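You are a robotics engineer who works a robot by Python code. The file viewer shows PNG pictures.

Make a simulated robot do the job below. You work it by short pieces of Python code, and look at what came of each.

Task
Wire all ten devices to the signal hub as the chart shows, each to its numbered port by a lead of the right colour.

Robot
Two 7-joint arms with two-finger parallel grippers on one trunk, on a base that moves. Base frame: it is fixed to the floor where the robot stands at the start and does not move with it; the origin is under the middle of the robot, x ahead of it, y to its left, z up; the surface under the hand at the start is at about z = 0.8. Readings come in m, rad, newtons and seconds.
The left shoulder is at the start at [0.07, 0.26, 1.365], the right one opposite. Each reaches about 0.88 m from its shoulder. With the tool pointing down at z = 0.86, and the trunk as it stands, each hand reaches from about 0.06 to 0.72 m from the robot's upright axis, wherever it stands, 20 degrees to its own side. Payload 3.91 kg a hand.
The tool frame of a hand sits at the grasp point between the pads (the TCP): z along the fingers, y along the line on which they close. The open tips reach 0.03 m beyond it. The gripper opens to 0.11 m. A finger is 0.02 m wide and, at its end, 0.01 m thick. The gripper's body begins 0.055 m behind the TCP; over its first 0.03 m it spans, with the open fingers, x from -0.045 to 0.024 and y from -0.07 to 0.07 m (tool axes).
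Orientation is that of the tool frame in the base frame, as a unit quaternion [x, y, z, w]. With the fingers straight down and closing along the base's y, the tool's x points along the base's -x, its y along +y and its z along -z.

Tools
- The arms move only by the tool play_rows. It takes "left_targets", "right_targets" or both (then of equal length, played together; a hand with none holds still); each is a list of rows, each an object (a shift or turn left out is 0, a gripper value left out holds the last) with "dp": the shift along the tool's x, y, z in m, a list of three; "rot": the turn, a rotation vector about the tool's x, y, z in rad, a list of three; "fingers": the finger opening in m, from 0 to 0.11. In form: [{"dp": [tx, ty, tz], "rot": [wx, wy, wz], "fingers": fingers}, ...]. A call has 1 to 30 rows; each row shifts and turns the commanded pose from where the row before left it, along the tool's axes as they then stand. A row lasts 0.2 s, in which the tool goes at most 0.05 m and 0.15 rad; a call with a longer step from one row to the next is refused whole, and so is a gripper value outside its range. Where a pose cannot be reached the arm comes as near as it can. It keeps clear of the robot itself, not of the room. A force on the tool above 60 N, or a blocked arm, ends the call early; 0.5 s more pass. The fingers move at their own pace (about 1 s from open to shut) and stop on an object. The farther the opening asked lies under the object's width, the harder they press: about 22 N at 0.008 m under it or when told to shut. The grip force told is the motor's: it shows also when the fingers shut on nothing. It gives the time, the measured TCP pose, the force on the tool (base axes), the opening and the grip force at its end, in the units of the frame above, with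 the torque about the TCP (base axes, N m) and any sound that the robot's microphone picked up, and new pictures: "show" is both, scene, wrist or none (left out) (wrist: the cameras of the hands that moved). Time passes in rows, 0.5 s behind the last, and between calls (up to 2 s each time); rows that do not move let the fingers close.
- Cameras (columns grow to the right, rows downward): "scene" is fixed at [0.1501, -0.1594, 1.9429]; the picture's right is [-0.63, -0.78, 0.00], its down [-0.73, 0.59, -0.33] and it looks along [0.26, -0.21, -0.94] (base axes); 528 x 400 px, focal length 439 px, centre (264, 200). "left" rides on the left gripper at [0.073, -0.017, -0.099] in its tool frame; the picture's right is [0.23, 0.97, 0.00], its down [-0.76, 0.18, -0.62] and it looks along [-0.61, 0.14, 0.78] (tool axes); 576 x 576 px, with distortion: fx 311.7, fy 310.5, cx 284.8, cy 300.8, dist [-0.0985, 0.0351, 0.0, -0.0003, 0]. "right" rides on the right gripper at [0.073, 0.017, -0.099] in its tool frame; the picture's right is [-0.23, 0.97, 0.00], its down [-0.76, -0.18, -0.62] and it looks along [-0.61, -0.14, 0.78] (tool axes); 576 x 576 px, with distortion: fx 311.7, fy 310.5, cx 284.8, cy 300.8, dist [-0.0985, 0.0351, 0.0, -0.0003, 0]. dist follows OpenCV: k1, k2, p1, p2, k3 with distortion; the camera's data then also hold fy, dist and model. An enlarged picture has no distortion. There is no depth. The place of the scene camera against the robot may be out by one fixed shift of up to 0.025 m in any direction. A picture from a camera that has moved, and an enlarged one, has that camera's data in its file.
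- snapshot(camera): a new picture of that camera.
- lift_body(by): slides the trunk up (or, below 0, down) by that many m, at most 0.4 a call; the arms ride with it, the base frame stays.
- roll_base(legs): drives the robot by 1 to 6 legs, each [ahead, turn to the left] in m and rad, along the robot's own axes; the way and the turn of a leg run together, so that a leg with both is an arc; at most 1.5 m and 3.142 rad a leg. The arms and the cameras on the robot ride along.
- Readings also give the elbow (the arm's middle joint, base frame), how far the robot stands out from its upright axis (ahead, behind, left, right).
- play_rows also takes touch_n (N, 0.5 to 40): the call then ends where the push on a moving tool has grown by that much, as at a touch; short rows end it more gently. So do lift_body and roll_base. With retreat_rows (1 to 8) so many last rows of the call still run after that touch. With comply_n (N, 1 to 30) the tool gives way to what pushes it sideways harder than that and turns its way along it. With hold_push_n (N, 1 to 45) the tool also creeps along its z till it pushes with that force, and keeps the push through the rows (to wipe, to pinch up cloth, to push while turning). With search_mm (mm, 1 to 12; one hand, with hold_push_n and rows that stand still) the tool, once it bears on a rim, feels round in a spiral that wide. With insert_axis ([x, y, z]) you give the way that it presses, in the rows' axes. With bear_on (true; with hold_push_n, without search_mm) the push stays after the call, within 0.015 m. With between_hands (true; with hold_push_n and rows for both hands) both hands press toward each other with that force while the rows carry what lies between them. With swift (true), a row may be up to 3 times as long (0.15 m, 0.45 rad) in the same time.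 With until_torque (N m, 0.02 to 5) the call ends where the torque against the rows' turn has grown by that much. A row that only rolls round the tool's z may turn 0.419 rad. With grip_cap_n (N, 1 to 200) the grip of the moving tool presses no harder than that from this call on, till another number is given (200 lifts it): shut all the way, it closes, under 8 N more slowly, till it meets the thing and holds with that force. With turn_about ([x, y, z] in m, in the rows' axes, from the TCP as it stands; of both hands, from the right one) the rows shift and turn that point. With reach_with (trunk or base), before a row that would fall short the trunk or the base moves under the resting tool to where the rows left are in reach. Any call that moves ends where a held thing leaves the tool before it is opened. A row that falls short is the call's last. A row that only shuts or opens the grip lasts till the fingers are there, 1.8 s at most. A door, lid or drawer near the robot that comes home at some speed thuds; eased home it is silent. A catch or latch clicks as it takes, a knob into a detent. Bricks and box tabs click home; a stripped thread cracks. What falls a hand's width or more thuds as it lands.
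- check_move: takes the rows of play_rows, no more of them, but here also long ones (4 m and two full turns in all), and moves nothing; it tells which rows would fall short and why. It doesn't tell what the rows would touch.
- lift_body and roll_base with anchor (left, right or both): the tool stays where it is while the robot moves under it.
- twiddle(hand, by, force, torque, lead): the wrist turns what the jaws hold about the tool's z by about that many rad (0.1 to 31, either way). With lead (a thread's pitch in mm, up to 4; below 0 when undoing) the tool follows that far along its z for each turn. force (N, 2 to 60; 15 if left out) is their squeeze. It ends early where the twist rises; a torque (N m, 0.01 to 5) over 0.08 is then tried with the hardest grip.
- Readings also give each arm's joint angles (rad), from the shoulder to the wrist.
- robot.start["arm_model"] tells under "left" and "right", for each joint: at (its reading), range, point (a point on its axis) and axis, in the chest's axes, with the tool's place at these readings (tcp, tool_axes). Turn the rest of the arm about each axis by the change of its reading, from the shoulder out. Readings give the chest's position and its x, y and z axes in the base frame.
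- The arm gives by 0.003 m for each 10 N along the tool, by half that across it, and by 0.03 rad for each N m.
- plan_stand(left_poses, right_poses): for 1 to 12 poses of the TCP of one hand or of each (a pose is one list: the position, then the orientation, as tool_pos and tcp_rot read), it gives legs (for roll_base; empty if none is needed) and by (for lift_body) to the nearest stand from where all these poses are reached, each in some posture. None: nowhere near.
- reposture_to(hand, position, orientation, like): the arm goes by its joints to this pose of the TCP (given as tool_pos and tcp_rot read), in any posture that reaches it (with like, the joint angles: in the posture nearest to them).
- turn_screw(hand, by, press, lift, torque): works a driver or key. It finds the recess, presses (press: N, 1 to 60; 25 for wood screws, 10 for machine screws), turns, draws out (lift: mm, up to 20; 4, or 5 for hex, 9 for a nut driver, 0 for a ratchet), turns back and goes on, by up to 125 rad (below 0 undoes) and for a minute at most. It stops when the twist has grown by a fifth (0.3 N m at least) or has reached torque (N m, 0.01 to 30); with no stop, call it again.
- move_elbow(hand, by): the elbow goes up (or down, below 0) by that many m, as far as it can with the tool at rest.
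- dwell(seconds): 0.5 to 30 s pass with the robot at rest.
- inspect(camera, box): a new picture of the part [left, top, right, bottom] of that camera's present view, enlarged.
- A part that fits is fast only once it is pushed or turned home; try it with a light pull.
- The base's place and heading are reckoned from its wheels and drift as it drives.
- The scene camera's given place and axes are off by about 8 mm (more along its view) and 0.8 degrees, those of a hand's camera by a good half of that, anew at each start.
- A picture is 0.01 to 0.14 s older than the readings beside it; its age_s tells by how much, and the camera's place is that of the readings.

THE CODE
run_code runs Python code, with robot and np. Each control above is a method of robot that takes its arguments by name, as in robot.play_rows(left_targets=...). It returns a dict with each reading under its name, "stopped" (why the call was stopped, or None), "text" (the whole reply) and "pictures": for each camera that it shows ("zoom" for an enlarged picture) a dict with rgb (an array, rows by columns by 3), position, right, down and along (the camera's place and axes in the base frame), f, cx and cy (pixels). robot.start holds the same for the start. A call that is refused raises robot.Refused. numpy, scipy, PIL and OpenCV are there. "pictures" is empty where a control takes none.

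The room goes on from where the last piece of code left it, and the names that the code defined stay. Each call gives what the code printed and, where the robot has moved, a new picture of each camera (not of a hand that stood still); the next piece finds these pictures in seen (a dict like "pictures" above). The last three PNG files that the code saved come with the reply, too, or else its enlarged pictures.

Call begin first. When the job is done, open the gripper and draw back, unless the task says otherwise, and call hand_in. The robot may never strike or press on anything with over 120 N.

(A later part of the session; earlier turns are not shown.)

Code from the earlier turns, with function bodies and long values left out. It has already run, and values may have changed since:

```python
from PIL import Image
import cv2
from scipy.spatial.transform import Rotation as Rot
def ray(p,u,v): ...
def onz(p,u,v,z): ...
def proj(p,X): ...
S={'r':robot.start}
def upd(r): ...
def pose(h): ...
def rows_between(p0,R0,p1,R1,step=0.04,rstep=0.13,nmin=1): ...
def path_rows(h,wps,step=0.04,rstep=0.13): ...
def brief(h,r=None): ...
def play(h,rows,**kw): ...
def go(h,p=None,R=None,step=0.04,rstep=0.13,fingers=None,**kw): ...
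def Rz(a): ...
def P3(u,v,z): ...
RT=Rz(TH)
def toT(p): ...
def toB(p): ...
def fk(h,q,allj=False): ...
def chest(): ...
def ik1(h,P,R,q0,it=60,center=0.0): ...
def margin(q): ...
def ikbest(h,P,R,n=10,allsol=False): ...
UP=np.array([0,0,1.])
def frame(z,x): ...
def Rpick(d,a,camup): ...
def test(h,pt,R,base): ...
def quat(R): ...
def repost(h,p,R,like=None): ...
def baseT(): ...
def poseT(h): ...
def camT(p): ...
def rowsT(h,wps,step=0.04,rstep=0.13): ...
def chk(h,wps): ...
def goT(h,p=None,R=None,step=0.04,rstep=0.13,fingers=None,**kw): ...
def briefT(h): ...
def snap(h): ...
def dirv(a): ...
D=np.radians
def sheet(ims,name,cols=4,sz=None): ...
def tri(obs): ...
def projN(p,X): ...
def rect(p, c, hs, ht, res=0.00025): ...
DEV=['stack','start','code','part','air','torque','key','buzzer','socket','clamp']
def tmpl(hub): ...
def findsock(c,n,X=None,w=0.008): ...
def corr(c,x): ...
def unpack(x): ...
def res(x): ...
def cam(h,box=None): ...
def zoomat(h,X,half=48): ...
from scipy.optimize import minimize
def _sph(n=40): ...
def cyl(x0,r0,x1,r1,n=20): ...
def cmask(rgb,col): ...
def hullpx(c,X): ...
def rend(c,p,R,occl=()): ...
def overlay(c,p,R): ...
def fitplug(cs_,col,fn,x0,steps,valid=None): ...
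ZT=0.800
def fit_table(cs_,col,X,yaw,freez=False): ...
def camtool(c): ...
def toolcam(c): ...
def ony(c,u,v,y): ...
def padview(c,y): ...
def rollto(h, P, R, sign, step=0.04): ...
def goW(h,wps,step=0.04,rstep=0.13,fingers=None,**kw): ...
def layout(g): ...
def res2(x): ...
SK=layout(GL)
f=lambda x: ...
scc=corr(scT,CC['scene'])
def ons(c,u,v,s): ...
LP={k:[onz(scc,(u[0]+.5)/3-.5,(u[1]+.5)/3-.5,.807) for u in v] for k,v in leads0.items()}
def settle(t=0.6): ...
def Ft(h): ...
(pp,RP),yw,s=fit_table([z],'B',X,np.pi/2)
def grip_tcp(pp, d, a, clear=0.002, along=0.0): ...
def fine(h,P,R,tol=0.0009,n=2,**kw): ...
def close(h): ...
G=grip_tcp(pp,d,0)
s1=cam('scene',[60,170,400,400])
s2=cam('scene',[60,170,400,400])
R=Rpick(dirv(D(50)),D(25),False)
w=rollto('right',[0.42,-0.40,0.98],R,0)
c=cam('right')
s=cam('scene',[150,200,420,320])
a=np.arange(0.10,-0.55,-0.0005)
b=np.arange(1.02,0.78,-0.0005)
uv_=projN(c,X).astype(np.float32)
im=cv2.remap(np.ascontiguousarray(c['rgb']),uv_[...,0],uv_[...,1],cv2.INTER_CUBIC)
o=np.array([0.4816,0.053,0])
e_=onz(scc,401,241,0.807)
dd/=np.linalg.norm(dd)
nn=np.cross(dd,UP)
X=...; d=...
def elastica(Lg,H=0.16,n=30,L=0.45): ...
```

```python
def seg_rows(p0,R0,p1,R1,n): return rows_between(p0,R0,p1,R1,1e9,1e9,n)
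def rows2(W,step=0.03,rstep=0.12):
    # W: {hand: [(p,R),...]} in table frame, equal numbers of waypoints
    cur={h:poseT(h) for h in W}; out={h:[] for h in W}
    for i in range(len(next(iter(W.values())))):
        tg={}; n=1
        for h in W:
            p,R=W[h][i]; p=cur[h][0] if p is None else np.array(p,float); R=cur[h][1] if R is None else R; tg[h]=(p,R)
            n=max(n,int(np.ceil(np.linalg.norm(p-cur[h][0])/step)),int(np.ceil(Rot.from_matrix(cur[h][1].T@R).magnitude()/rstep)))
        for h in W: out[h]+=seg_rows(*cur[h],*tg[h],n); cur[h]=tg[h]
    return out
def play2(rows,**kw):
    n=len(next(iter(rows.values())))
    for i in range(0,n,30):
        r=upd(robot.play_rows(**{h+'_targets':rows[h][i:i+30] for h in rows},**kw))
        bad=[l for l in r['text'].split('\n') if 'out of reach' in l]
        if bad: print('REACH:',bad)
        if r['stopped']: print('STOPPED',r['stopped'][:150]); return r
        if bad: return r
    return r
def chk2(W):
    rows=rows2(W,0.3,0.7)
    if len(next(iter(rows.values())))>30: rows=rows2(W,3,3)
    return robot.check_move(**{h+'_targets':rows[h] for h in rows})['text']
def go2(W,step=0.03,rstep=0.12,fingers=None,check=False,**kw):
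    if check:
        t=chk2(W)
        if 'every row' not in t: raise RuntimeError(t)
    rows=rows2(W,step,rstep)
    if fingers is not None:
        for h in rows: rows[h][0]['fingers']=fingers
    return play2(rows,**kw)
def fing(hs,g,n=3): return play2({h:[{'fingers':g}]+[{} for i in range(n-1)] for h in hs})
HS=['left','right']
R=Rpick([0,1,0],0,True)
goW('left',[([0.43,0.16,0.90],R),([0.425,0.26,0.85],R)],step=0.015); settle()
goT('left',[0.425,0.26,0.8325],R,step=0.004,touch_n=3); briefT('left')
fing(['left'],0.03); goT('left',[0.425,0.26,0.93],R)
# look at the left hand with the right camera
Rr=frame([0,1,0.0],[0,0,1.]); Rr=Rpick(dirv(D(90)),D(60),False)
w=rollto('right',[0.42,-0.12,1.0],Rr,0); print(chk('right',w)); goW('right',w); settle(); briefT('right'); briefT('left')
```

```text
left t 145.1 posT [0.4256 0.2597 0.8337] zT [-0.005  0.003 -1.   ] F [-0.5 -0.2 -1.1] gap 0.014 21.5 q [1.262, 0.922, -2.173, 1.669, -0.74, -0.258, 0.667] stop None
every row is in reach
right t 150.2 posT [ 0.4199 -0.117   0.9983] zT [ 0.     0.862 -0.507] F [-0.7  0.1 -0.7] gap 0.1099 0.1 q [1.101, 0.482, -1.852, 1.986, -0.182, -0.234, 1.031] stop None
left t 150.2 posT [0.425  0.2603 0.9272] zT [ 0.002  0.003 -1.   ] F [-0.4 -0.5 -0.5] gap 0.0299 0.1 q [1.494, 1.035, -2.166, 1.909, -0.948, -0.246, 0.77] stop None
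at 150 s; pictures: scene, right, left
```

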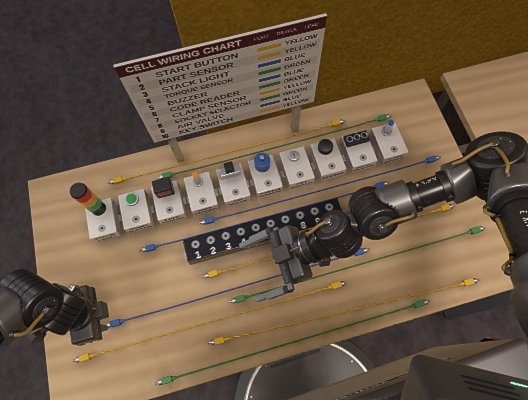

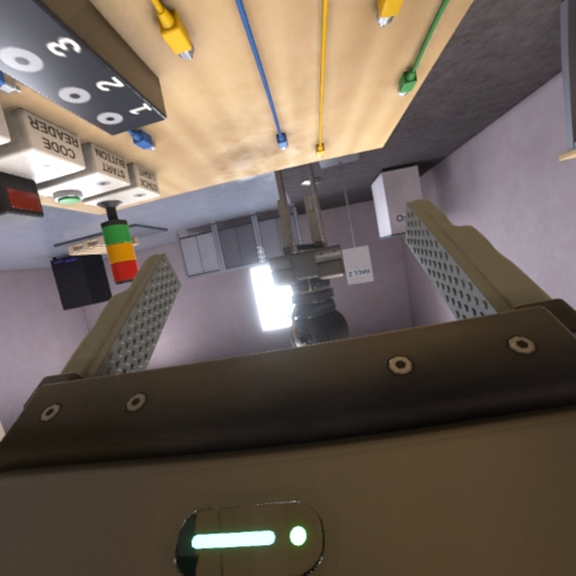

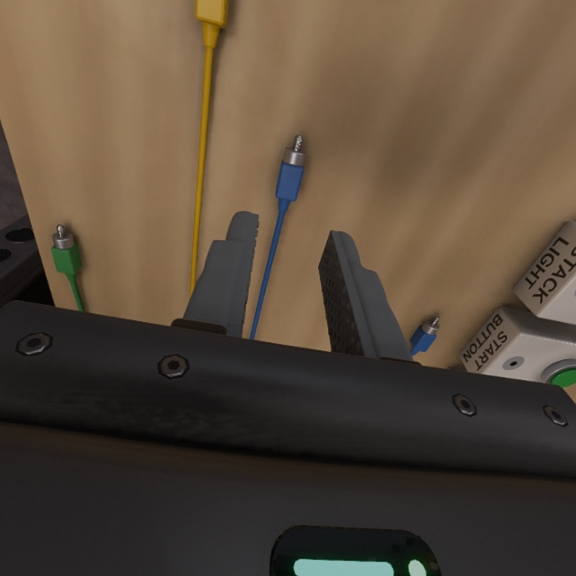

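```python
Rr=Rpick(dirv(D(90)),D(78),False); goT('right',[0.42,-0.03,1.0],Rr); settle()
def profile(axis):
    c=cam('right'); p,R=poseT('left'); u=projN(c,p-0.07*R[:,2]); c=cam('right',[u[0]-130,u[1]-130,u[0]+130,u[1]+130])
    a=np.arange(-0.22,0.0501,0.0004); b=np.arange(-0.12,0.1201,0.0004)
    X=p+a[:,None,None]*R[:,2]+b[None,:,None]*R[:,axis]; uv_=projN(c,X).astype(np.float32)
    im=cv2.remap(np.ascontiguousarray(c['rgb']),uv_[...,0],uv_[...,1],cv2.INTER_CUBIC); im[::50,::4]=(255,0,0); im[::4,::50]=(255,0,0); im[550,:]=(255,255,0); im[:,300]=(255,255,0); return im
i1=profile(1)
goT('left',[0.425,0.26,0.93],Rpick([1,0,0],0,True)); settle(); i2=profile(0)
sheet([i1,i2],'a.png')
```

```text
at 155 s; pictures: scene, right, left, a.png
```

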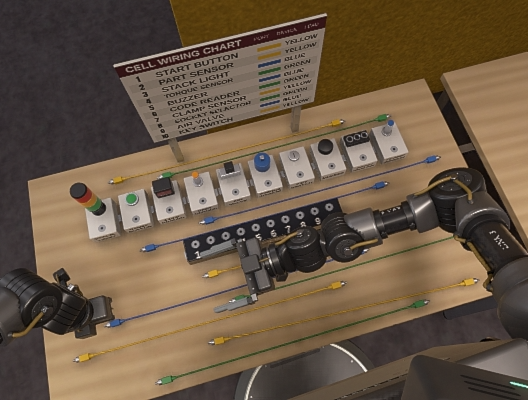

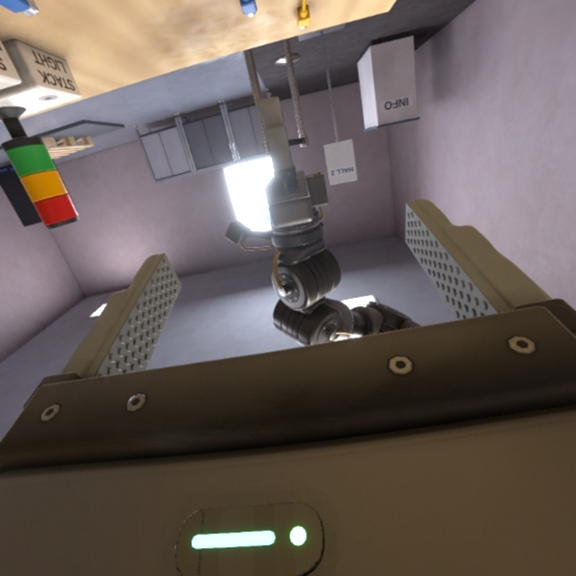

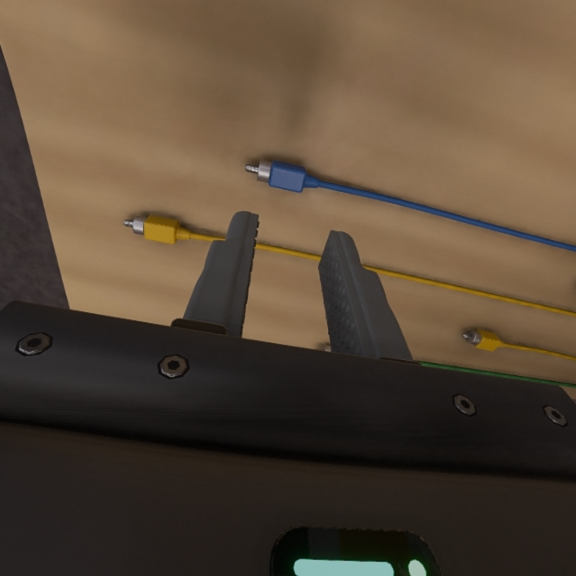

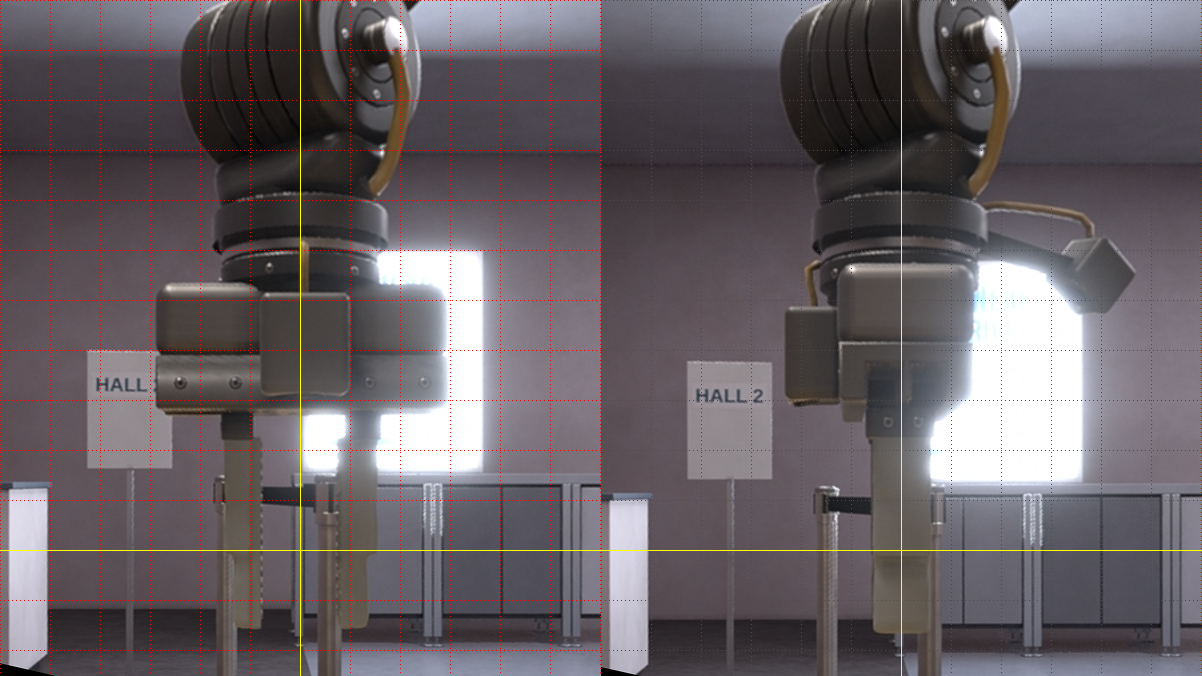

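```python
def boxpts(lo,hi,d=0.008):
    ax=[np.linspace(a,b,max(2,int((b-a)/d)+1)) for a,b in zip(lo,hi)]; G=np.stack(np.meshgrid(*ax,indexing='ij'),-1).reshape(-1,3)
    return G[np.any((G==np.array(lo))|(G==np.array(hi)),1)]
def handpts(h,g):
    cy=-0.017 if h=='left' else 0.017
    Pn=[boxpts([-.024,-.055,-.105],[.025,.055,-.055]),boxpts([-.046,-.017,-.098],[-.024,.017,-.058])]
    for sg in(-1,1):
        Pn+=[boxpts([-.01,g/2,0],[.01,g/2+.011,.03],0.005)*[1,sg,1],boxpts([-.011,g/2,-.055],[.011,g/2+.016,0],0.006)*[1,sg,1]]
    Pn.append(boxpts([-.012]*3,[.012]*3)@Rot.from_euler('y',-0.66).as_matrix().T+[.079,cy,-.11])
    Pn.append(np.linspace([.03,0,-.125],[.07,cy,-.113],6))
    Pn.append(cyl(-.105,.036,-.145,.036)[:,[1,2,0]]); Pn.append(_sph(120)*0.056+[0,0,-.19])
    return np.concatenate(Pn)
TOPS=dict(stack=(.02,.02,.985),start=(.018,.018,.858),code=(.025,.025,.908),part=(.012,.012,.902),air=(.02,.03,.912),torque=(.022,.022,.905),key=(.016,.016,.86),buzzer=(.022,.022,.868),socket=(.016,.035,.865),clamp=(.012,.012,.90))
PLUGGED=[]
def obstacles():
    B={}; o=SK['p1']
    B['table']=([o[0]-.32,o[1]-.78,.7],[o[0]+.325,o[1]+.42,.80])
    B['hub']=([o[0]-.040,o[1]-.388,.8],[o[0]+.019,o[1]+.028,.841])
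    for n in DEV:
        p=SK[n]; B[n]=([p[0]-.025,p[1]-.035,.8],[p[0]+.075,p[1]+.035,.841]); a,b,z=TOPS[n]
        B[n+'top']=([p[0]+.05-a,p[1]-b,.84],[p[0]+.05+a,p[1]+b,z])
    B['chart']=([o[0]+.25,o[1]-.405,.93],[o[0]+.30,o[1]+.04,1.27])
    for t in(-.008,-.35): B['leg%g'%t]=([o[0]+.252,o[1]+t-.01,.8],[o[0]+.275,o[1]+t+.01,.95])
    for n in PLUGGED: p=SK[n]; B['plug_'+n]=([p[0]-.009,p[1]-.009,.84],[p[0]+.009,p[1]+.009,.886])
    return list(B),np.array([b[0] for b in B.values()]),np.array([b[1] for b in B.values()])
def sdf(X,lo,hi):
    d=np.maximum(lo[None]-X[:,None],X[:,None]-hi[None]); return np.linalg.norm(np.maximum(d,0),axis=2)+np.minimum(d.max(2),0)
def chestT():
    c,C=chest(); return RT.T@c,RT.T@C
def armpts(h,q):
    c,C=chestT(); _,_,pts,_=fk(h,q,True); pts=pts@C.T+c
    return np.r_[np.linspace(pts[2],pts[3],6),np.linspace(pts[3],pts[4],6),pts[5:6]]
def clear(W,g=0.03,skip=(),n=6,verbose=True):
    nm,lo,hi=obstacles(); out={}; traj={}
    c,C=chestT()
    for h in W:
        HP=handpts(h,g); p,R=poseT(h); best=np.full(len(nm),9.); ba=np.full(len(nm),9.); q=np.array(S['r'][h+'_joint angles']); traj[h]=[]
        for p1,R1 in W[h]:
            p1=p if p1 is None else np.array(p1,float); R1=R if R1 is None else R1; rv=Rot.from_matrix(R.T@R1).as_rotvec()
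            for f in np.arange(1,n+1)/n:
                pp=p+(p1-p)*f; Rr=R@Rot.from_rotvec(rv*f).as_matrix(); X=HP@Rr.T+pp
                best=np.minimum(best,sdf(X,lo,hi).min(0)); q,e=ik1(h,C.T@(pp-c),C.T@Rr,q,15); A=armpts(h,q)
                ba=np.minimum(ba,sdf(A,lo,hi).min(0)-0.06); traj[h].append((X[::5],A))
            p,R=p1,R1
        o=sorted([(round(float(b),4),k) for b,k in zip(best,nm) if k not in skip])[:3]; oa=min((round(float(b),3),k) for b,k in zip(ba,nm))
        out[h]=min(o[0][0],oa[0])
        if verbose: print('  clear',h,o,'arm',oa)
    if len(W)==1:
        h2='right' if 'left' in W else 'left'; p,R=poseT(h2); traj[h2]=[((handpts(h2,0.03)@R.T+p)[::5],armpts(h2,S['r'][h2+'_joint angles']))]*len(traj[h])
    from scipy.spatial.distance import cdist
    dd=min(min(cdist(a[0],b[0]).min(),cdist(a[1],b[1]).min()-.12,cdist(a[0],b[1]).min()-.06,cdist(a[1],b[0]).min()-.06) for a,b in zip(traj['left'],traj['right']))
    if verbose: print('  hands apart',round(dd,3))
    return min(min(out.values()),dd)
def safe(W,g=0.03,tol=0.001,skip=(),verbose=False,**kw):
    c=clear(W,g,skip,verbose=verbose)
    if c<tol:
        clear(W,g,skip); raise RuntimeError('clearance %.4f'%c)
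    return go2(W,check=True,**kw)
def pad(W):
    n=max(len(w) for w in W.values()); return {h:list(w)+[w[-1]]*(n-len(w)) for h,w in W.items()}
DD={'left':np.array([0,1.,0]),'right':np.array([0,-1.,0])}; SG={'left':1,'right':-1}
safe({'right':[([0.45,-0.40,1.0],Rpick(dirv(D(40)),D(20),False)),([0.48,-0.45,0.98],Rpick(dirv(D(90)),0,False))]},0.11,verbose=True); briefT('right')
W={h:[(LP['B2'][i]+[0,0,0.14],Rpick(DD[h],0,True)),(LP['B2'][i]+[0,0,0.06],None)] for i,h in enumerate(HS)}
safe(W,verbose=True,fingers=0.028); settle()
def look(h,col,X,yaw,half=55):
    z=zoomat(h,X,half); (pp,RP),yw,s=fit_table([z],col,X,yaw); print(h,'plug',pp,round(np.degrees(yw),1),'score',round(s,2)); return pp,RP[:,0],s,overlay(z,pp,RP)
F={h:look(h,'B',LP['B2'][i],SG[h]*np.pi/2) for i,h in enumerate(HS)}; sheet([F[h][3] for h in HS],'a.png',sz=350)
for h in HS: briefT(h)
```

```text
clear right [(0.1246, 'hub'), (0.144, 'socket'), (0.1456, 'buzzer')] arm (0.194, 'hub')
  hands apart 0.261
right t 160.0 posT [ 0.4789 -0.4518  0.9814] zT [-0.001 -0.002 -1.   ] F [-0.5  0.4 -0.1] gap 0.1099 0.0 q [1.634, 0.707, -2.155, 2.053, -1.061, -0.195, 1.321] stop None
  clear left [(0.025, 'start'), (0.037, 'table'), (0.0397, 'code')] arm (0.093, 'stacktop')
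  clear right [(0.0278, 'socket'), (0.0323, 'clamp'), (0.037, 'table')] arm (0.142, 'clamptop')
  hands apart 0.518
left plug [0.5905 0.1411 0.8075] 90.5 score 0.86
right plug [ 0.587  -0.4977  0.8075] -91.0 score 0.84
left t 164.4 posT [0.5921 0.1422 0.8703] zT [-0.001 -0.004 -1.   ] F [ 0.   0.  -0.5] gap 0.0282 0.0 q [1.265, 0.504, -1.881, 1.183, -1.044, -0.077, 0.667] stop None
right t 164.4 posT [ 0.5863 -0.5027  0.8651] zT [ 0.006 -0.002 -1.   ] F [ 0.3  0.5 -0.2] gap 0.0283 0.0 q [1.351, 0.602, -2.115, 1.328, -0.876, -0.031, 0.806] stop None
at 164 s; pictures: scene, right, left, a.png
```

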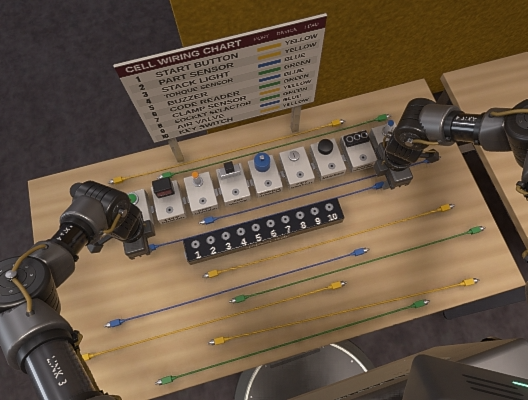

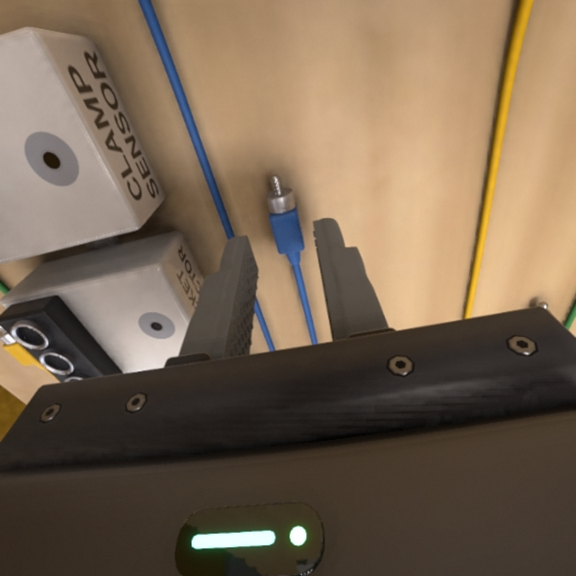

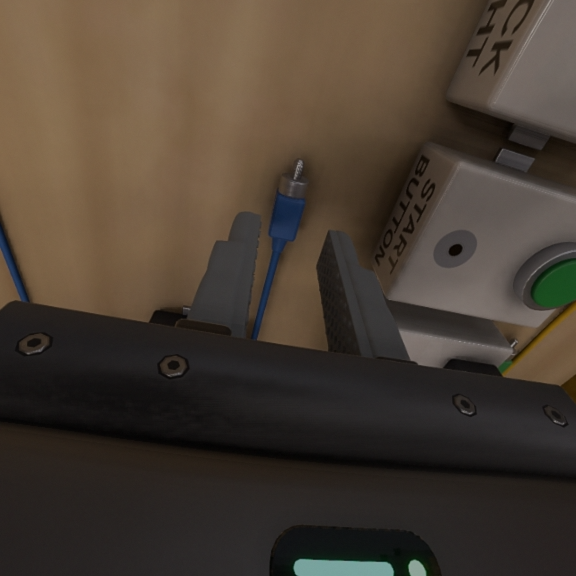

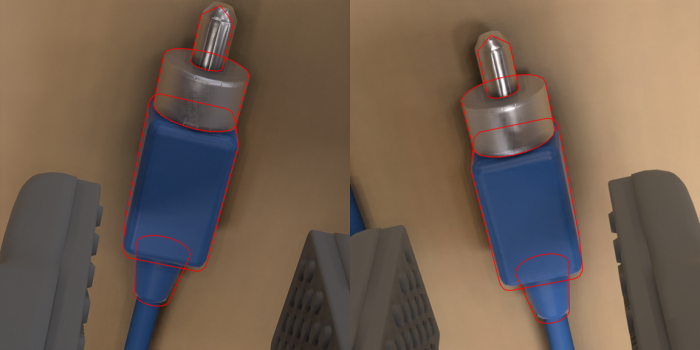

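```python
def fine2(T,tol=0.001,n=2,**kw):
    for i in range(n):
        W={}
        for h,(P,R) in T.items():
            p,R0=poseT(h)
            if np.linalg.norm(p-P)>tol or Rot.from_matrix(R0.T@R).magnitude()>0.008: W[h]=[(P,R)]
        if not W: break
        go2(W,**kw); settle(0.5)
GR={}
def grab(F,a=0,camup=True,clr=0.004,g=0.028,along=0.0,hover=0.016):
    T={}
    for h in F:
        pp,d=F[h][:2]; ah=a[h] if isinstance(a,dict) else a; R=Rpick(d,ah,camup)
        G=grip_tcp(pp,d,ah,0,along) if ah>=0 else grip_tcp(pp,-d,-ah,0,-along)
        T[h]=(G+[0,0,clr],R)
    safe({h:[(T[h][0]+[0,0,hover],T[h][1])] for h in T},g,step=0.015); settle(0.5)
    fine2({h:(T[h][0]+[0,0,hover],T[h][1]) for h in T})
    c=clear({h:[T[h]] for h in T},g,skip=('table',),verbose=False)
    if c<0.001: clear({h:[T[h]] for h in T},g); raise RuntimeError('clear')
    r=go2({h:[T[h]] for h in T},step=0.005,touch_n=5); settle(0.5)
    fing(list(T),0.0); settle(0.5)
    for h in T:
        p,R=poseT(h); pp,d=F[h][:2]; pl=R.T@(pp-p); pl[1]=0; dl=R.T@d; dl[1]=0; dl/=np.linalg.norm(dl); GR[h]=(pl,dl)
        print(h,'gap',S['r'][h+'_finger_gap'],S['r'][h+'_finger_force'],'err',((p-T[h][0])*1000).round(1),'F',Ft(h).round(1),'inhand',pl,dl.round(3))
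    if not all(0.0115<S['r'][h+'_finger_gap']<0.0165 for h in T): raise RuntimeError('grip')
def at(h,pp,R): return (np.array(pp,float)-R@GR[h][0],R)
def plugpos(h): p,R=poseT(h); return p+R@GR[h][0]
def laydown(T,g=0.026,up=0.07):
    # T: hand -> (plug xy, R)
    safe({h:[at(h,[*T[h][0],0.8075+0.012],T[h][1])] for h in T},0.015,step=0.015); settle(0.5)
    go2({h:[at(h,[*T[h][0],0.8075+0.0005],T[h][1])] for h in T},step=0.004,touch_n=4); settle(0.5)
    for h in T: print(h,'laid',plugpos(h),'F',Ft(h).round(1))
    fing(list(T),g)
    go2({h:[(poseT(h)[0]+[0,0,up],None)] for h in T},step=0.02)
RV={h:Rpick(DD[h],0,True) for h in HS}
grab(F)
A={h:plugpos(h) for h in HS}
W={h:[at(h,A[h]+[0,0,0.02]-0.002*DD[h],RV[h]),at(h,A[h]+[0,0,0.11]-0.003*DD[h],RV[h]),at(h,[0.38,A[h][1]+0.06,0.91]-0.003*DD[h],RV[h])] for h in HS}
safe(W,0.015,step=0.02)
for h in HS: briefT(h)
laydown({h:((0.38,A[h][1]+0.06-0.001*SG[h]),RV[h]) for h in HS})
```

```text
left gap 0.0139 22.2 err [-0.1 -0.  -2. ] F [0.7 0.1 1.3] inhand [-0.     0.     0.024] [1.    0.    0.003]
right gap 0.014 21.9 err [-0.8  0.4 -0.8] F [ 0.5  1.  -0.1] inhand [0.0005 0.     0.0252] [ 1.     0.    -0.002]
left t 175.8 posT [0.3791 0.1981 0.9354] zT [ 0.001 -0.006 -1.   ] F [ 0.5 -0.1 -0.2] gap 0.0139 22.0 q [1.304, 1.026, -1.911, 2.143, -1.141, -0.414, 1.014] stop None
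right t 175.8 posT [ 0.3811 -0.4335  0.9368] zT [ 0.004 -0.001 -1.   ] F [-0.2  0.6 -0.8] gap 0.014 21.7 q [1.415, 0.691, -2.129, 2.264, -1.108, -0.506, 1.524] stop None
STOPPED stopped in row 4 (left hand): the force on the tool changed by as much as was asked; the commanded pose now lies on the row's line, as far along as th
left laid [0.3789 0.1982 0.8104] F [-0.3 -0.2  0.7]
right laid [ 0.3805 -0.4376  0.8106] F [-1.   0.3 -0.6]
at 183 s; pictures: scene, right, left
```

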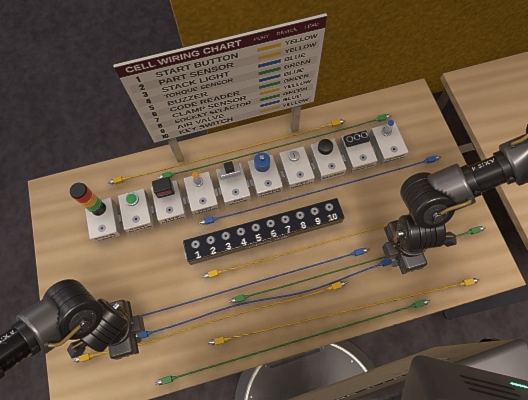

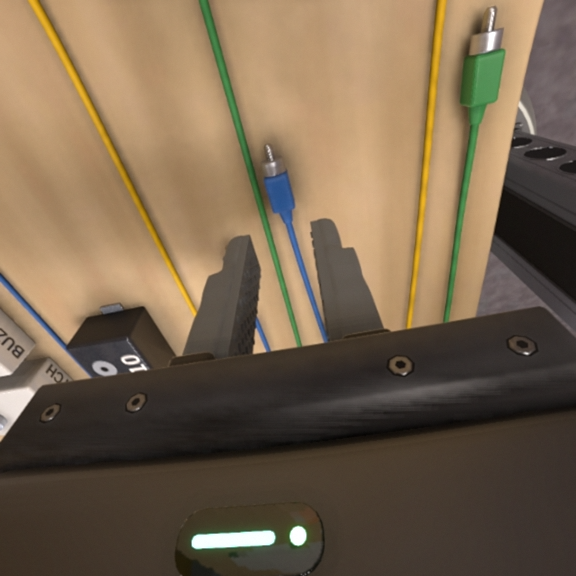

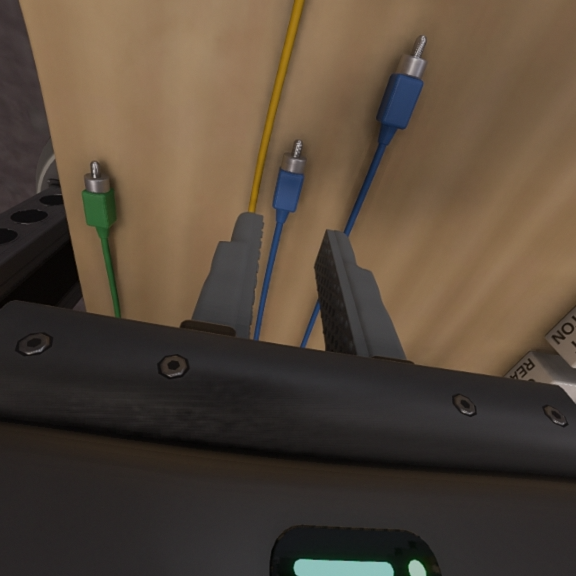

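```python
X=LP['B1'][1]
safe({'right':[([0.42,-0.50,0.96],None),(X+[0,0,0.13],RV['right']),(X+[0,0,0.06],None)]},fingers=0.028); settle()
F={'right':look('right','B',X,-np.pi/2)}; grab(F)
A=plugpos('right'); R=Rpick(dirv(D(-108)),0,True)
safe({'right':[at('right',A+[0,0,0.012],RV['right']),at('right',[0.56,-0.69,0.82],R),at('right',[0.495,-0.775,0.82],R)]},0.015,step=0.012); settle(); briefT('right')
def sceneview(box=(20,60,528,400),name='a.png',k=2.5):
    c=cam('scene',box); Image.fromarray(c['rgb']).resize((int(528*k),int(c['rgb'].shape[0]*k)),Image.BICUBIC).save(name); return c
c=cam('scene',[180,130,400,296]); Image.fromarray(c['rgb']).save('a.png')
```

```text
right plug [ 0.6185 -0.6643  0.8075] -91.0 score 0.87
right gap 0.0139 22.0 err [ 0.9 -1.8 -0.1] F [-0.7 -0.6  0.4] inhand [-0.0018  0.      0.0259] [1. 0. 0.]
right t 196.9 posT [ 0.493  -0.7764  0.846 ] zT [ 0.003  0.    -1.   ] F [-1.2  0.1  0.5] gap 0.0139 21.9 q [1.204, 1.059, -2.056, 1.129, -0.754, 0.145, 0.527] stop None
at 197 s; pictures: scene, right, a.png
```

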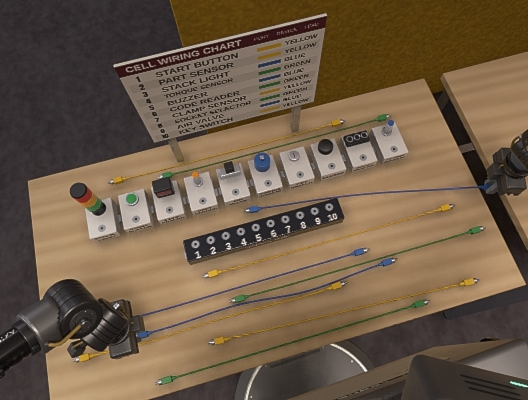

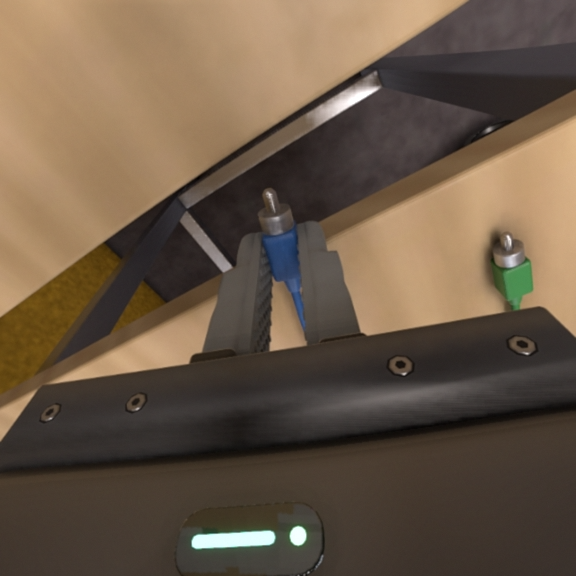

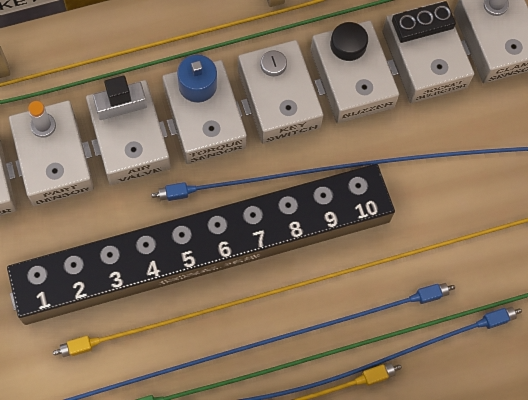

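```python
X=onz(c,176,191,0.8075); print(X)
safe({'left':[([0.42,0.15,0.97],None),(X+[0,0,0.15],RV['left']),(X+[0,0,0.085],None)]},fingers=0.024,verbose=True); settle()
F={'left':look('left','B',X,np.pi/2)}; Image.fromarray(F['left'][3]).save('a.png')
grab(F,g=0.024,hover=0.045)
A={h:plugpos(h) for h in HS}; print(A)
W={'left':[at('left',A['left']+[0,-0.003,0.05],poseT('left')[1]),at('left',A['left']+[0,-0.003,0.11],RV['left']),at('left',[0.338,0.098,0.91],RV['left'])],
   'right':[at('right',A['right']+[0,0.003,0.04],poseT('right')[1]),at('right',A['right']+[0,0.003,0.10],RV['right']),at('right',[0.338,-0.534,0.91],RV['right'])]}
safe(W,0.015,step=0.02)
for h in HS: briefT(h)
laydown({'left':((0.338,0.10),RV['left']),'right':((0.338,-0.539),RV['right'])})
```

```text
[ 0.6154 -0.1491  0.8075]
  clear left [(0.0215, 'air'), (0.0238, 'torque'), (0.0259, 'hub')] arm (0.129, 'airtop')
  hands apart 0.466
left plug [ 0.6162 -0.1503  0.8075] 84.3 score 0.83
  clear left [(-0.0044, 'air'), (0.0035, 'table'), (0.0052, 'torque')] arm (0.077, 'airtop')
  hands apart 0.419
Traceback (most recent call last):
  File "code31", line 5, in <module>
    grab(F,g=0.024,hover=0.045)
    ~~~~^^^^^^^^^^^^^^^^^^^^^^^
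  File "code29", line 20, in grab
    if c<0.001: clear({h:[T[h]] for h in T},g); raise RuntimeError('clear')
                                                ^^^^^^^^^^^^^^^^^^^^^^^^^^^
RuntimeError: clear
at 205 s; pictures: scene, left, a.png
```

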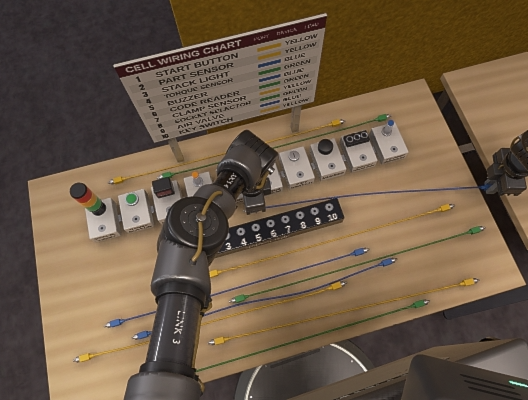

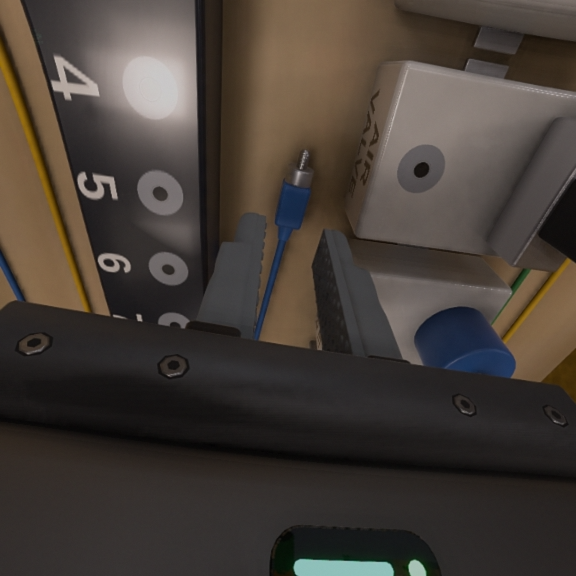

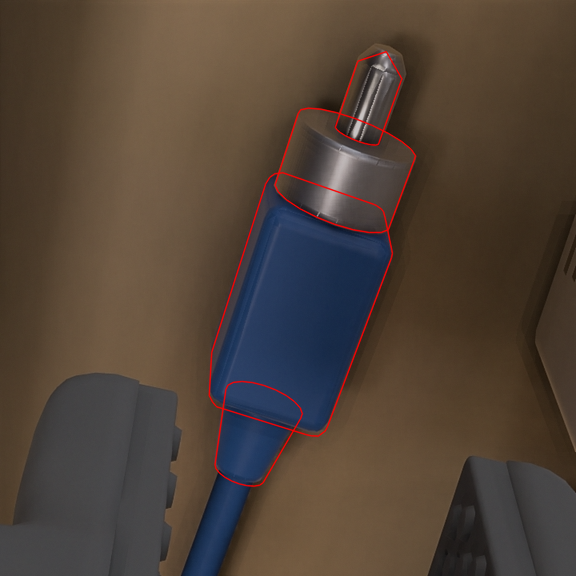

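```python
c=cam('left')
for u in [(403,66),(351,228),(197,100),(200,230)]: print(onz(c,*u,0.840))
R=Rpick(dirv(D(-120)),0,True)
safe({'right':[at('right',[0.36,-0.79,0.83],R)]},0.015,step=0.012); settle(); briefT('right')
X=F['left'][0]+[-0.006,-0.06,0]
safe({'left':[(X+[0,0,0.085],None)]}); settle()
F={'left':look('left','B',X,D(84),70)}; Image.fromarray(F['left'][3]).save('a.png')
```

```text
[ 0.6466 -0.0805  0.84  ]
[ 0.6435 -0.1455  0.84  ]
[ 0.5729 -0.1011  0.84  ]
[ 0.5727 -0.1557  0.84  ]
right t 208.9 posT [ 0.3588 -0.7925  0.8574] zT [-0.    -0.003 -1.   ] F [ 1.5 -0.4  0.9] gap 0.0139 22.2 q [1.119, 1.389, -2.032, 1.529, -0.663, -0.051, 0.7] stop None
left plug [ 0.6052 -0.2252  0.8075] 79.7 score 0.82
at 213 s; pictures: scene, right, left, a.png
```

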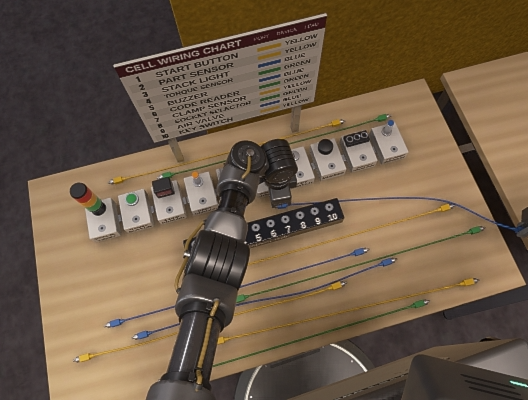

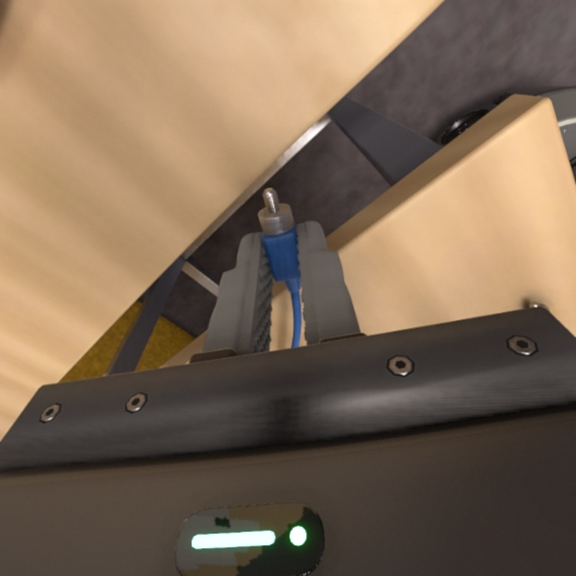

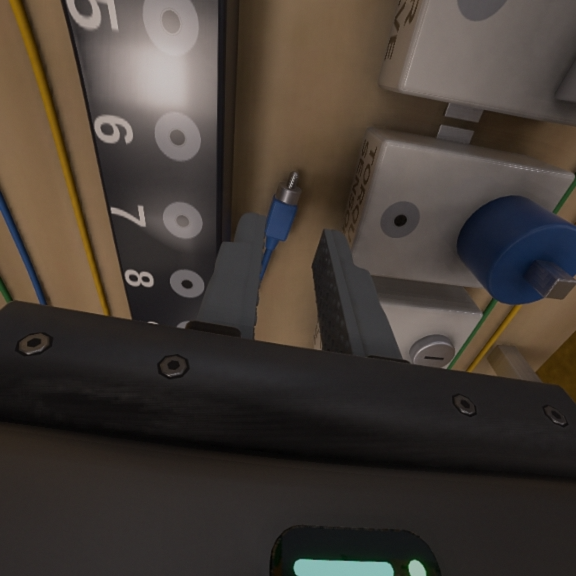

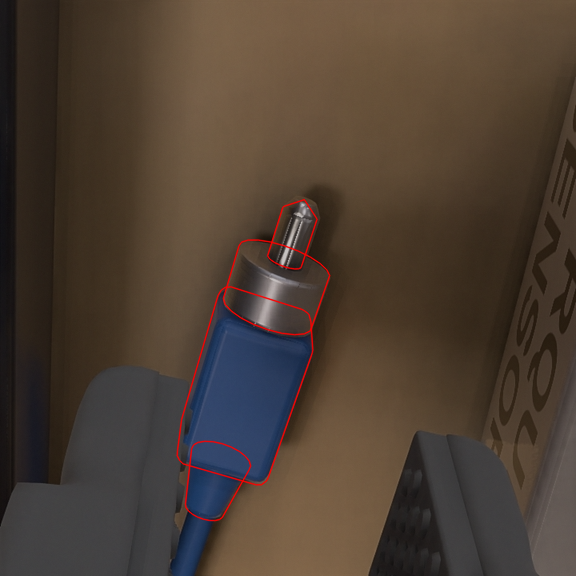

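```python
F['left']=(F['left'][0]+[0.0015,0,0],dirv(D(85)))
grab(F,g=0.024,hover=0.045)
A={h:plugpos(h) for h in HS}; print(A)
W={'left':[at('left',A['left']+[0,-0.001,0.05],poseT('left')[1]),at('left',A['left']+[0,-0.001,0.11],RV['left']),at('left',[0.338,0.098,0.91],RV['left'])],
   'right':[at('right',A['right']+[0.01,0.02,0.03],poseT('right')[1]),at('right',A['right']+[0.02,0.02,0.09],Rpick(dirv(D(-105)),0,True)),at('right',[0.338,-0.534,0.91],RV['right'])]}
safe(W,0.015,step=0.02)
for h in HS: briefT(h)
laydown({'left':((0.338,0.10),RV['left']),'right':((0.338,-0.539),RV['right'])})
```

```text
Traceback (most recent call last):
  File "code33", line 3, in <module>
    grab(F,g=0.024,hover=0.045)
    ~~~~^^^^^^^^^^^^^^^^^^^^^^^
  File "code29", line 17, in grab
    safe({h:[(T[h][0]+[0,0,hover],T[h][1])] for h in T},g,step=0.015); settle(0.5)
    ~~~~^^^^^^^^^^^^^^^^^^^^^^^^^^^^^^^^^^^^^^^^^^^^^^^^^^^^^^^^^^^^^
  File "code28", line 59, in safe
    return go2(W,check=True,**kw)
  File "code26", line 29, in go2
    if 'every row' not in t: raise RuntimeError(t)
                             ^^^^^^^^^^^^^^^^^^^^^
RuntimeError: left hand would fall short: row 1 (row 1: the arm would meet the robot's body; short by 0.008 m and 0.0 rad; the last pose is in reach with the trunk moved by -0.1 m; with reach_with the robot looks for a place from which the rows are in reach)
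at 213 s; pictures: scene
```

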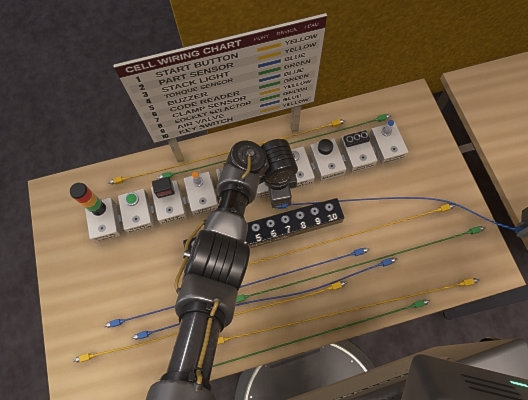

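```python
for h in HS: briefT(h)
r=upd(robot.lift_body(by=-0.10,anchor='both')); settle(); print(r['stopped'],S['r']['chest position'])
for h in HS: briefT(h)
F={'left':look('left','B',F['left'][0],D(80),70)}
R=Rpick(dirv(D(85)),0,True); print(chk2({'left':[(grip_tcp(F['left'][0],dirv(D(85)),0,0.004),R)]}))
```

```text
left t 212.6 posT [ 0.6095 -0.2115  0.8923] zT [-0.006 -0.001 -1.   ] F [-0.2  0.5 -0.5] gap 0.0237 0.0 q [0.948, -0.323, -0.565, 0.431, -1.026, -1.234, -0.119] stop None
right t 212.6 posT [ 0.3588 -0.7925  0.8574] zT [-0.    -0.003 -1.   ] F [ 0.4 -0.5 -0.2] gap 0.0139 21.9 q [1.119, 1.388, -2.032, 1.529, -0.663, -0.051, 0.7] stop None
None [-0.0292, -0.179, 1.2902]
left t 214.9 posT [ 0.6093 -0.2116  0.8924] zT [-0.006 -0.001 -1.   ] F [ 0.8  0.8 -0.3] gap 0.0237 0.0 q [1.025, -0.349, -0.377, 0.487, -1.415, -1.415, 0.195] stop None
right t 214.9 posT [ 0.3591 -0.7932  0.8568] zT [-0.    -0.003 -1.   ] F [ 0.6  0.2 -0.3] gap 0.0139 21.6 q [1.346, 1.527, -2.004, 1.686, -0.918, -0.084, 0.693] stop None
left plug [ 0.605  -0.2259  0.8075] 79.7 score 0.82
every row is in reach
at 215 s; pictures: scene, 281_zoom.png
```

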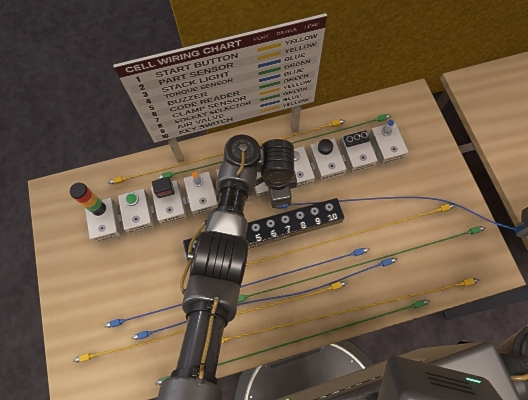

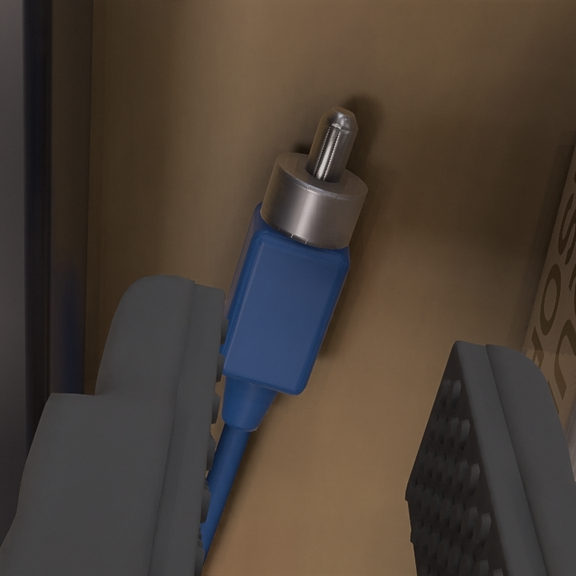

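```python
F['left']=(F['left'][0]+[0.0015,0.002,0],dirv(D(85)))
grab(F,g=0.024,hover=0.045)
A={h:plugpos(h) for h in HS}; print(A)
W={'left':[at('left',A['left']+[0,0,0.05],poseT('left')[1])],'right':[at('right',A['right']+[0.01,0.02,0.03],poseT('right')[1])]}
safe(W,0.015,step=0.008,touch_n=8); briefT('left')
W={'left':[at('left',A['left']+[-0.04,0.03,0.10],RV['left']),at('left',[0.338,0.098,0.91],RV['left'])],
   'right':[at('right',A['right']+[0.0,0.05,0.09],Rpick(dirv(D(-105)),0,True)),at('right',[0.338,-0.534,0.91],RV['right'])]}
print(chk2(W)); safe(W,0.015,step=0.02)
for h in HS: briefT(h)
laydown({'left':((0.338,0.10),RV['left']),'right':((0.338,-0.539),RV['right'])})
```

```text
left gap 0.0139 22.6 err [-0.6 -0.4  0.4] F [-1.1  0.4 -0.6] inhand [0.0005 0.     0.0264] [ 1.     0.    -0.002]
{'left': array([ 0.6061, -0.2239,  0.8075]), 'right': array([ 0.3601, -0.7916,  0.8308])}
left t 225.2 posT [ 0.6056 -0.2235  0.8831] zT [ 0.003 -0.002 -1.   ] F [0.7 0.4 0.1] gap 0.0139 21.8 q [0.998, -0.36, -0.417, 0.506, -1.353, -1.398, 0.175] stop None
every row is in reach
left t 233.3 posT [0.338  0.0946 0.9361] zT [-0.003 -0.001 -1.   ] F [ 0.2 -0.9  0.3] gap 0.0139 21.9 q [1.805, 0.469, -2.525, 2.496, -0.817, -0.476, 1.693] stop None
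right t 233.3 posT [ 0.3386 -0.5368  0.9374] zT [-0.001  0.006 -1.   ] F [ 0.3  0.  -0.8] gap 0.0139 22.4 q [1.623, 1.122, -2.162, 2.496, -1.199, -0.407, 1.325] stop None
STOPPED stopped in row 4 (left hand): the force on the tool changed by as much as was asked; the commanded pose now lies on the row's line, as far along as th
left laid [0.3381 0.1007 0.8085] F [-1.  -0.3  0. ]
right laid [ 0.3365 -0.5387  0.8067] F [-0.1  0.4 -0.3]
at 241 s; pictures: scene, right, left
```

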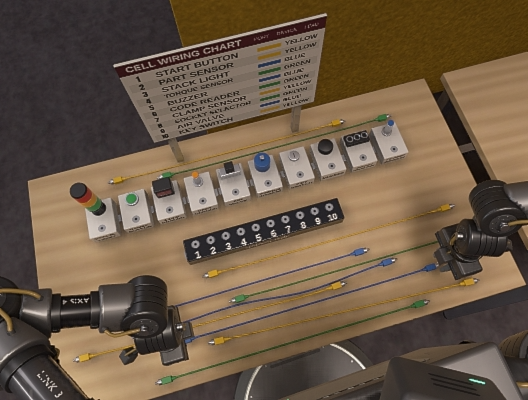

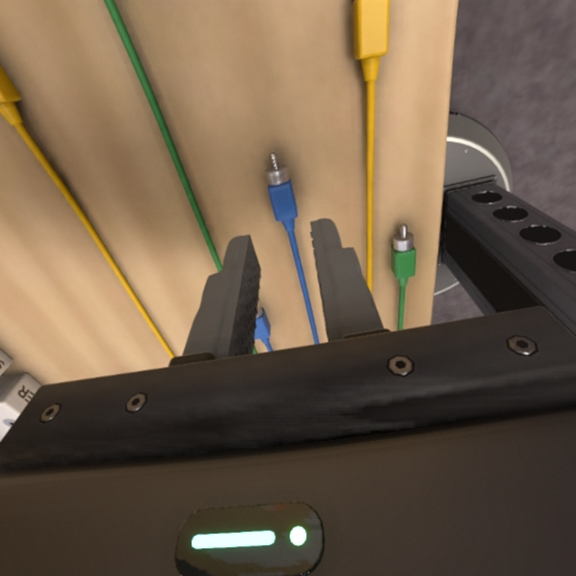

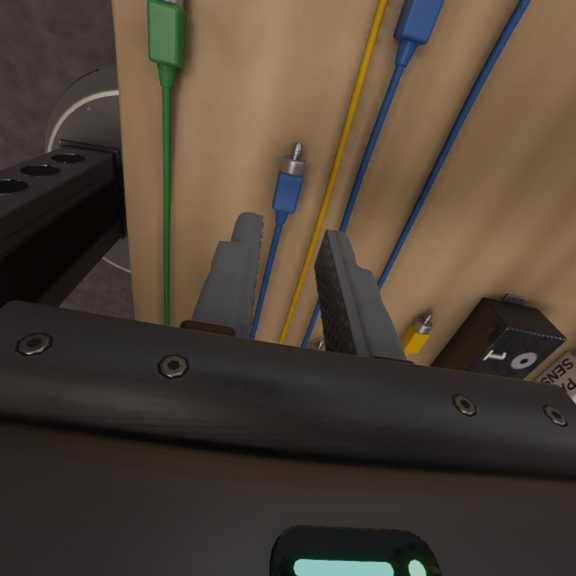

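```python
print(baseT(),chestT()[0])
def testT(h,P,R,s0,cz):
    c,C=chestT(); c=np.array([s0,c[1],cz]); m,q=ikbest(h,C.T@(P-c),C.T@R,6)
    if q is None: return None
    _,_,pts,_=fk(h,q,True); pts=pts@C.T+c; A=np.r_[np.linspace(pts[2],pts[3],6),np.linspace(pts[3],pts[4],6),pts[5:6]]
    nm,lo,hi=obstacles(); d=sdf(A,lo,hi).min(0)-0.06
    return round(m,2),q.round(2),round(d.min(),3),nm[d.argmin()]
for s0 in (0.12,0.16):
    for cz in (1.22,1.28):
        print(s0,cz)
        print(' YbL',testT('left',np.array([0.807,0.194,0.833]),RV['left'],s0,cz))
        for k in('Yb','Gb'):
            a=D(30); print(' ',k,'R',testT('right',grip_tcp(LP[k][1],[0,1,0],a),Rpick(DD['right'],-a,True),s0,cz))
```

```text
(np.float64(0.04332494582423007), np.float64(-0.17383681735848575), np.float64(0.036489654275940975)) [ 0.0429 -0.1757  1.2976]
0.12 1.22
 YbL (np.float64(0.45), array([ 1.05,  0.19,  0.08,  0.48, -0.75, -1.53, -1.07]), np.float64(-0.019), 'stacktop')
  Yb R (np.float64(0.45), array([ 1.42,  0.4 , -2.12,  0.56, -0.82,  0.89,  0.52]), np.float64(0.064), 'clamptop')
  Gb R (np.float64(0.29), array([ 1.02,  0.35,  0.79,  0.4 , -0.54, -1.71, -1.62]), np.float64(0.078), 'clamptop')
0.12 1.28
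 YbL (np.float64(0.37), array([ 1.  ,  0.14,  0.05,  0.4 , -0.19, -1.41, -1.56]), np.float64(-0.0), 'stacktop')
  Yb R (np.float64(0.41), array([ 0.94,  0.13,  0.67,  0.45, -0.37, -1.55, -1.63]), np.float64(0.041), 'clamptop')
  Gb R None
0.16 1.22
 YbL (np.float64(0.34), array([ 1.53, -0.06,  2.22,  0.79,  1.05,  0.41,  2.25]), np.float64(0.026), 'stacktop')
  Yb R (np.float64(0.57), array([ 1.42,  0.59, -1.91,  0.94, -0.89,  0.61,  0.53]), np.float64(0.064), 'clamptop')
  Gb R (np.float64(0.5), array([ 1.42,  0.67, -2.07,  0.68, -0.95,  0.88,  0.25]), np.float64(0.101), 'clamptop')
0.16 1.28
 YbL (np.float64(0.52), array([ 0.89,  0.21,  0.08,  0.61, -0.92, -1.48, -0.91]), np.float64(-0.014), 'stacktop')
  Yb R (np.float64(0.56), array([ 1.28,  0.49, -1.86,  0.69, -0.9 ,  0.65,  0.39]), np.float64(0.064), 'clamptop')
  Gb R (np.float64(0.37), array([ 1.29,  0.58, -2.2 ,  0.51, -0.71,  1.01,  0.37]), np.float64(0.101), 'clamptop')
at 241 s; pictures: none, as the robot has not moved
```

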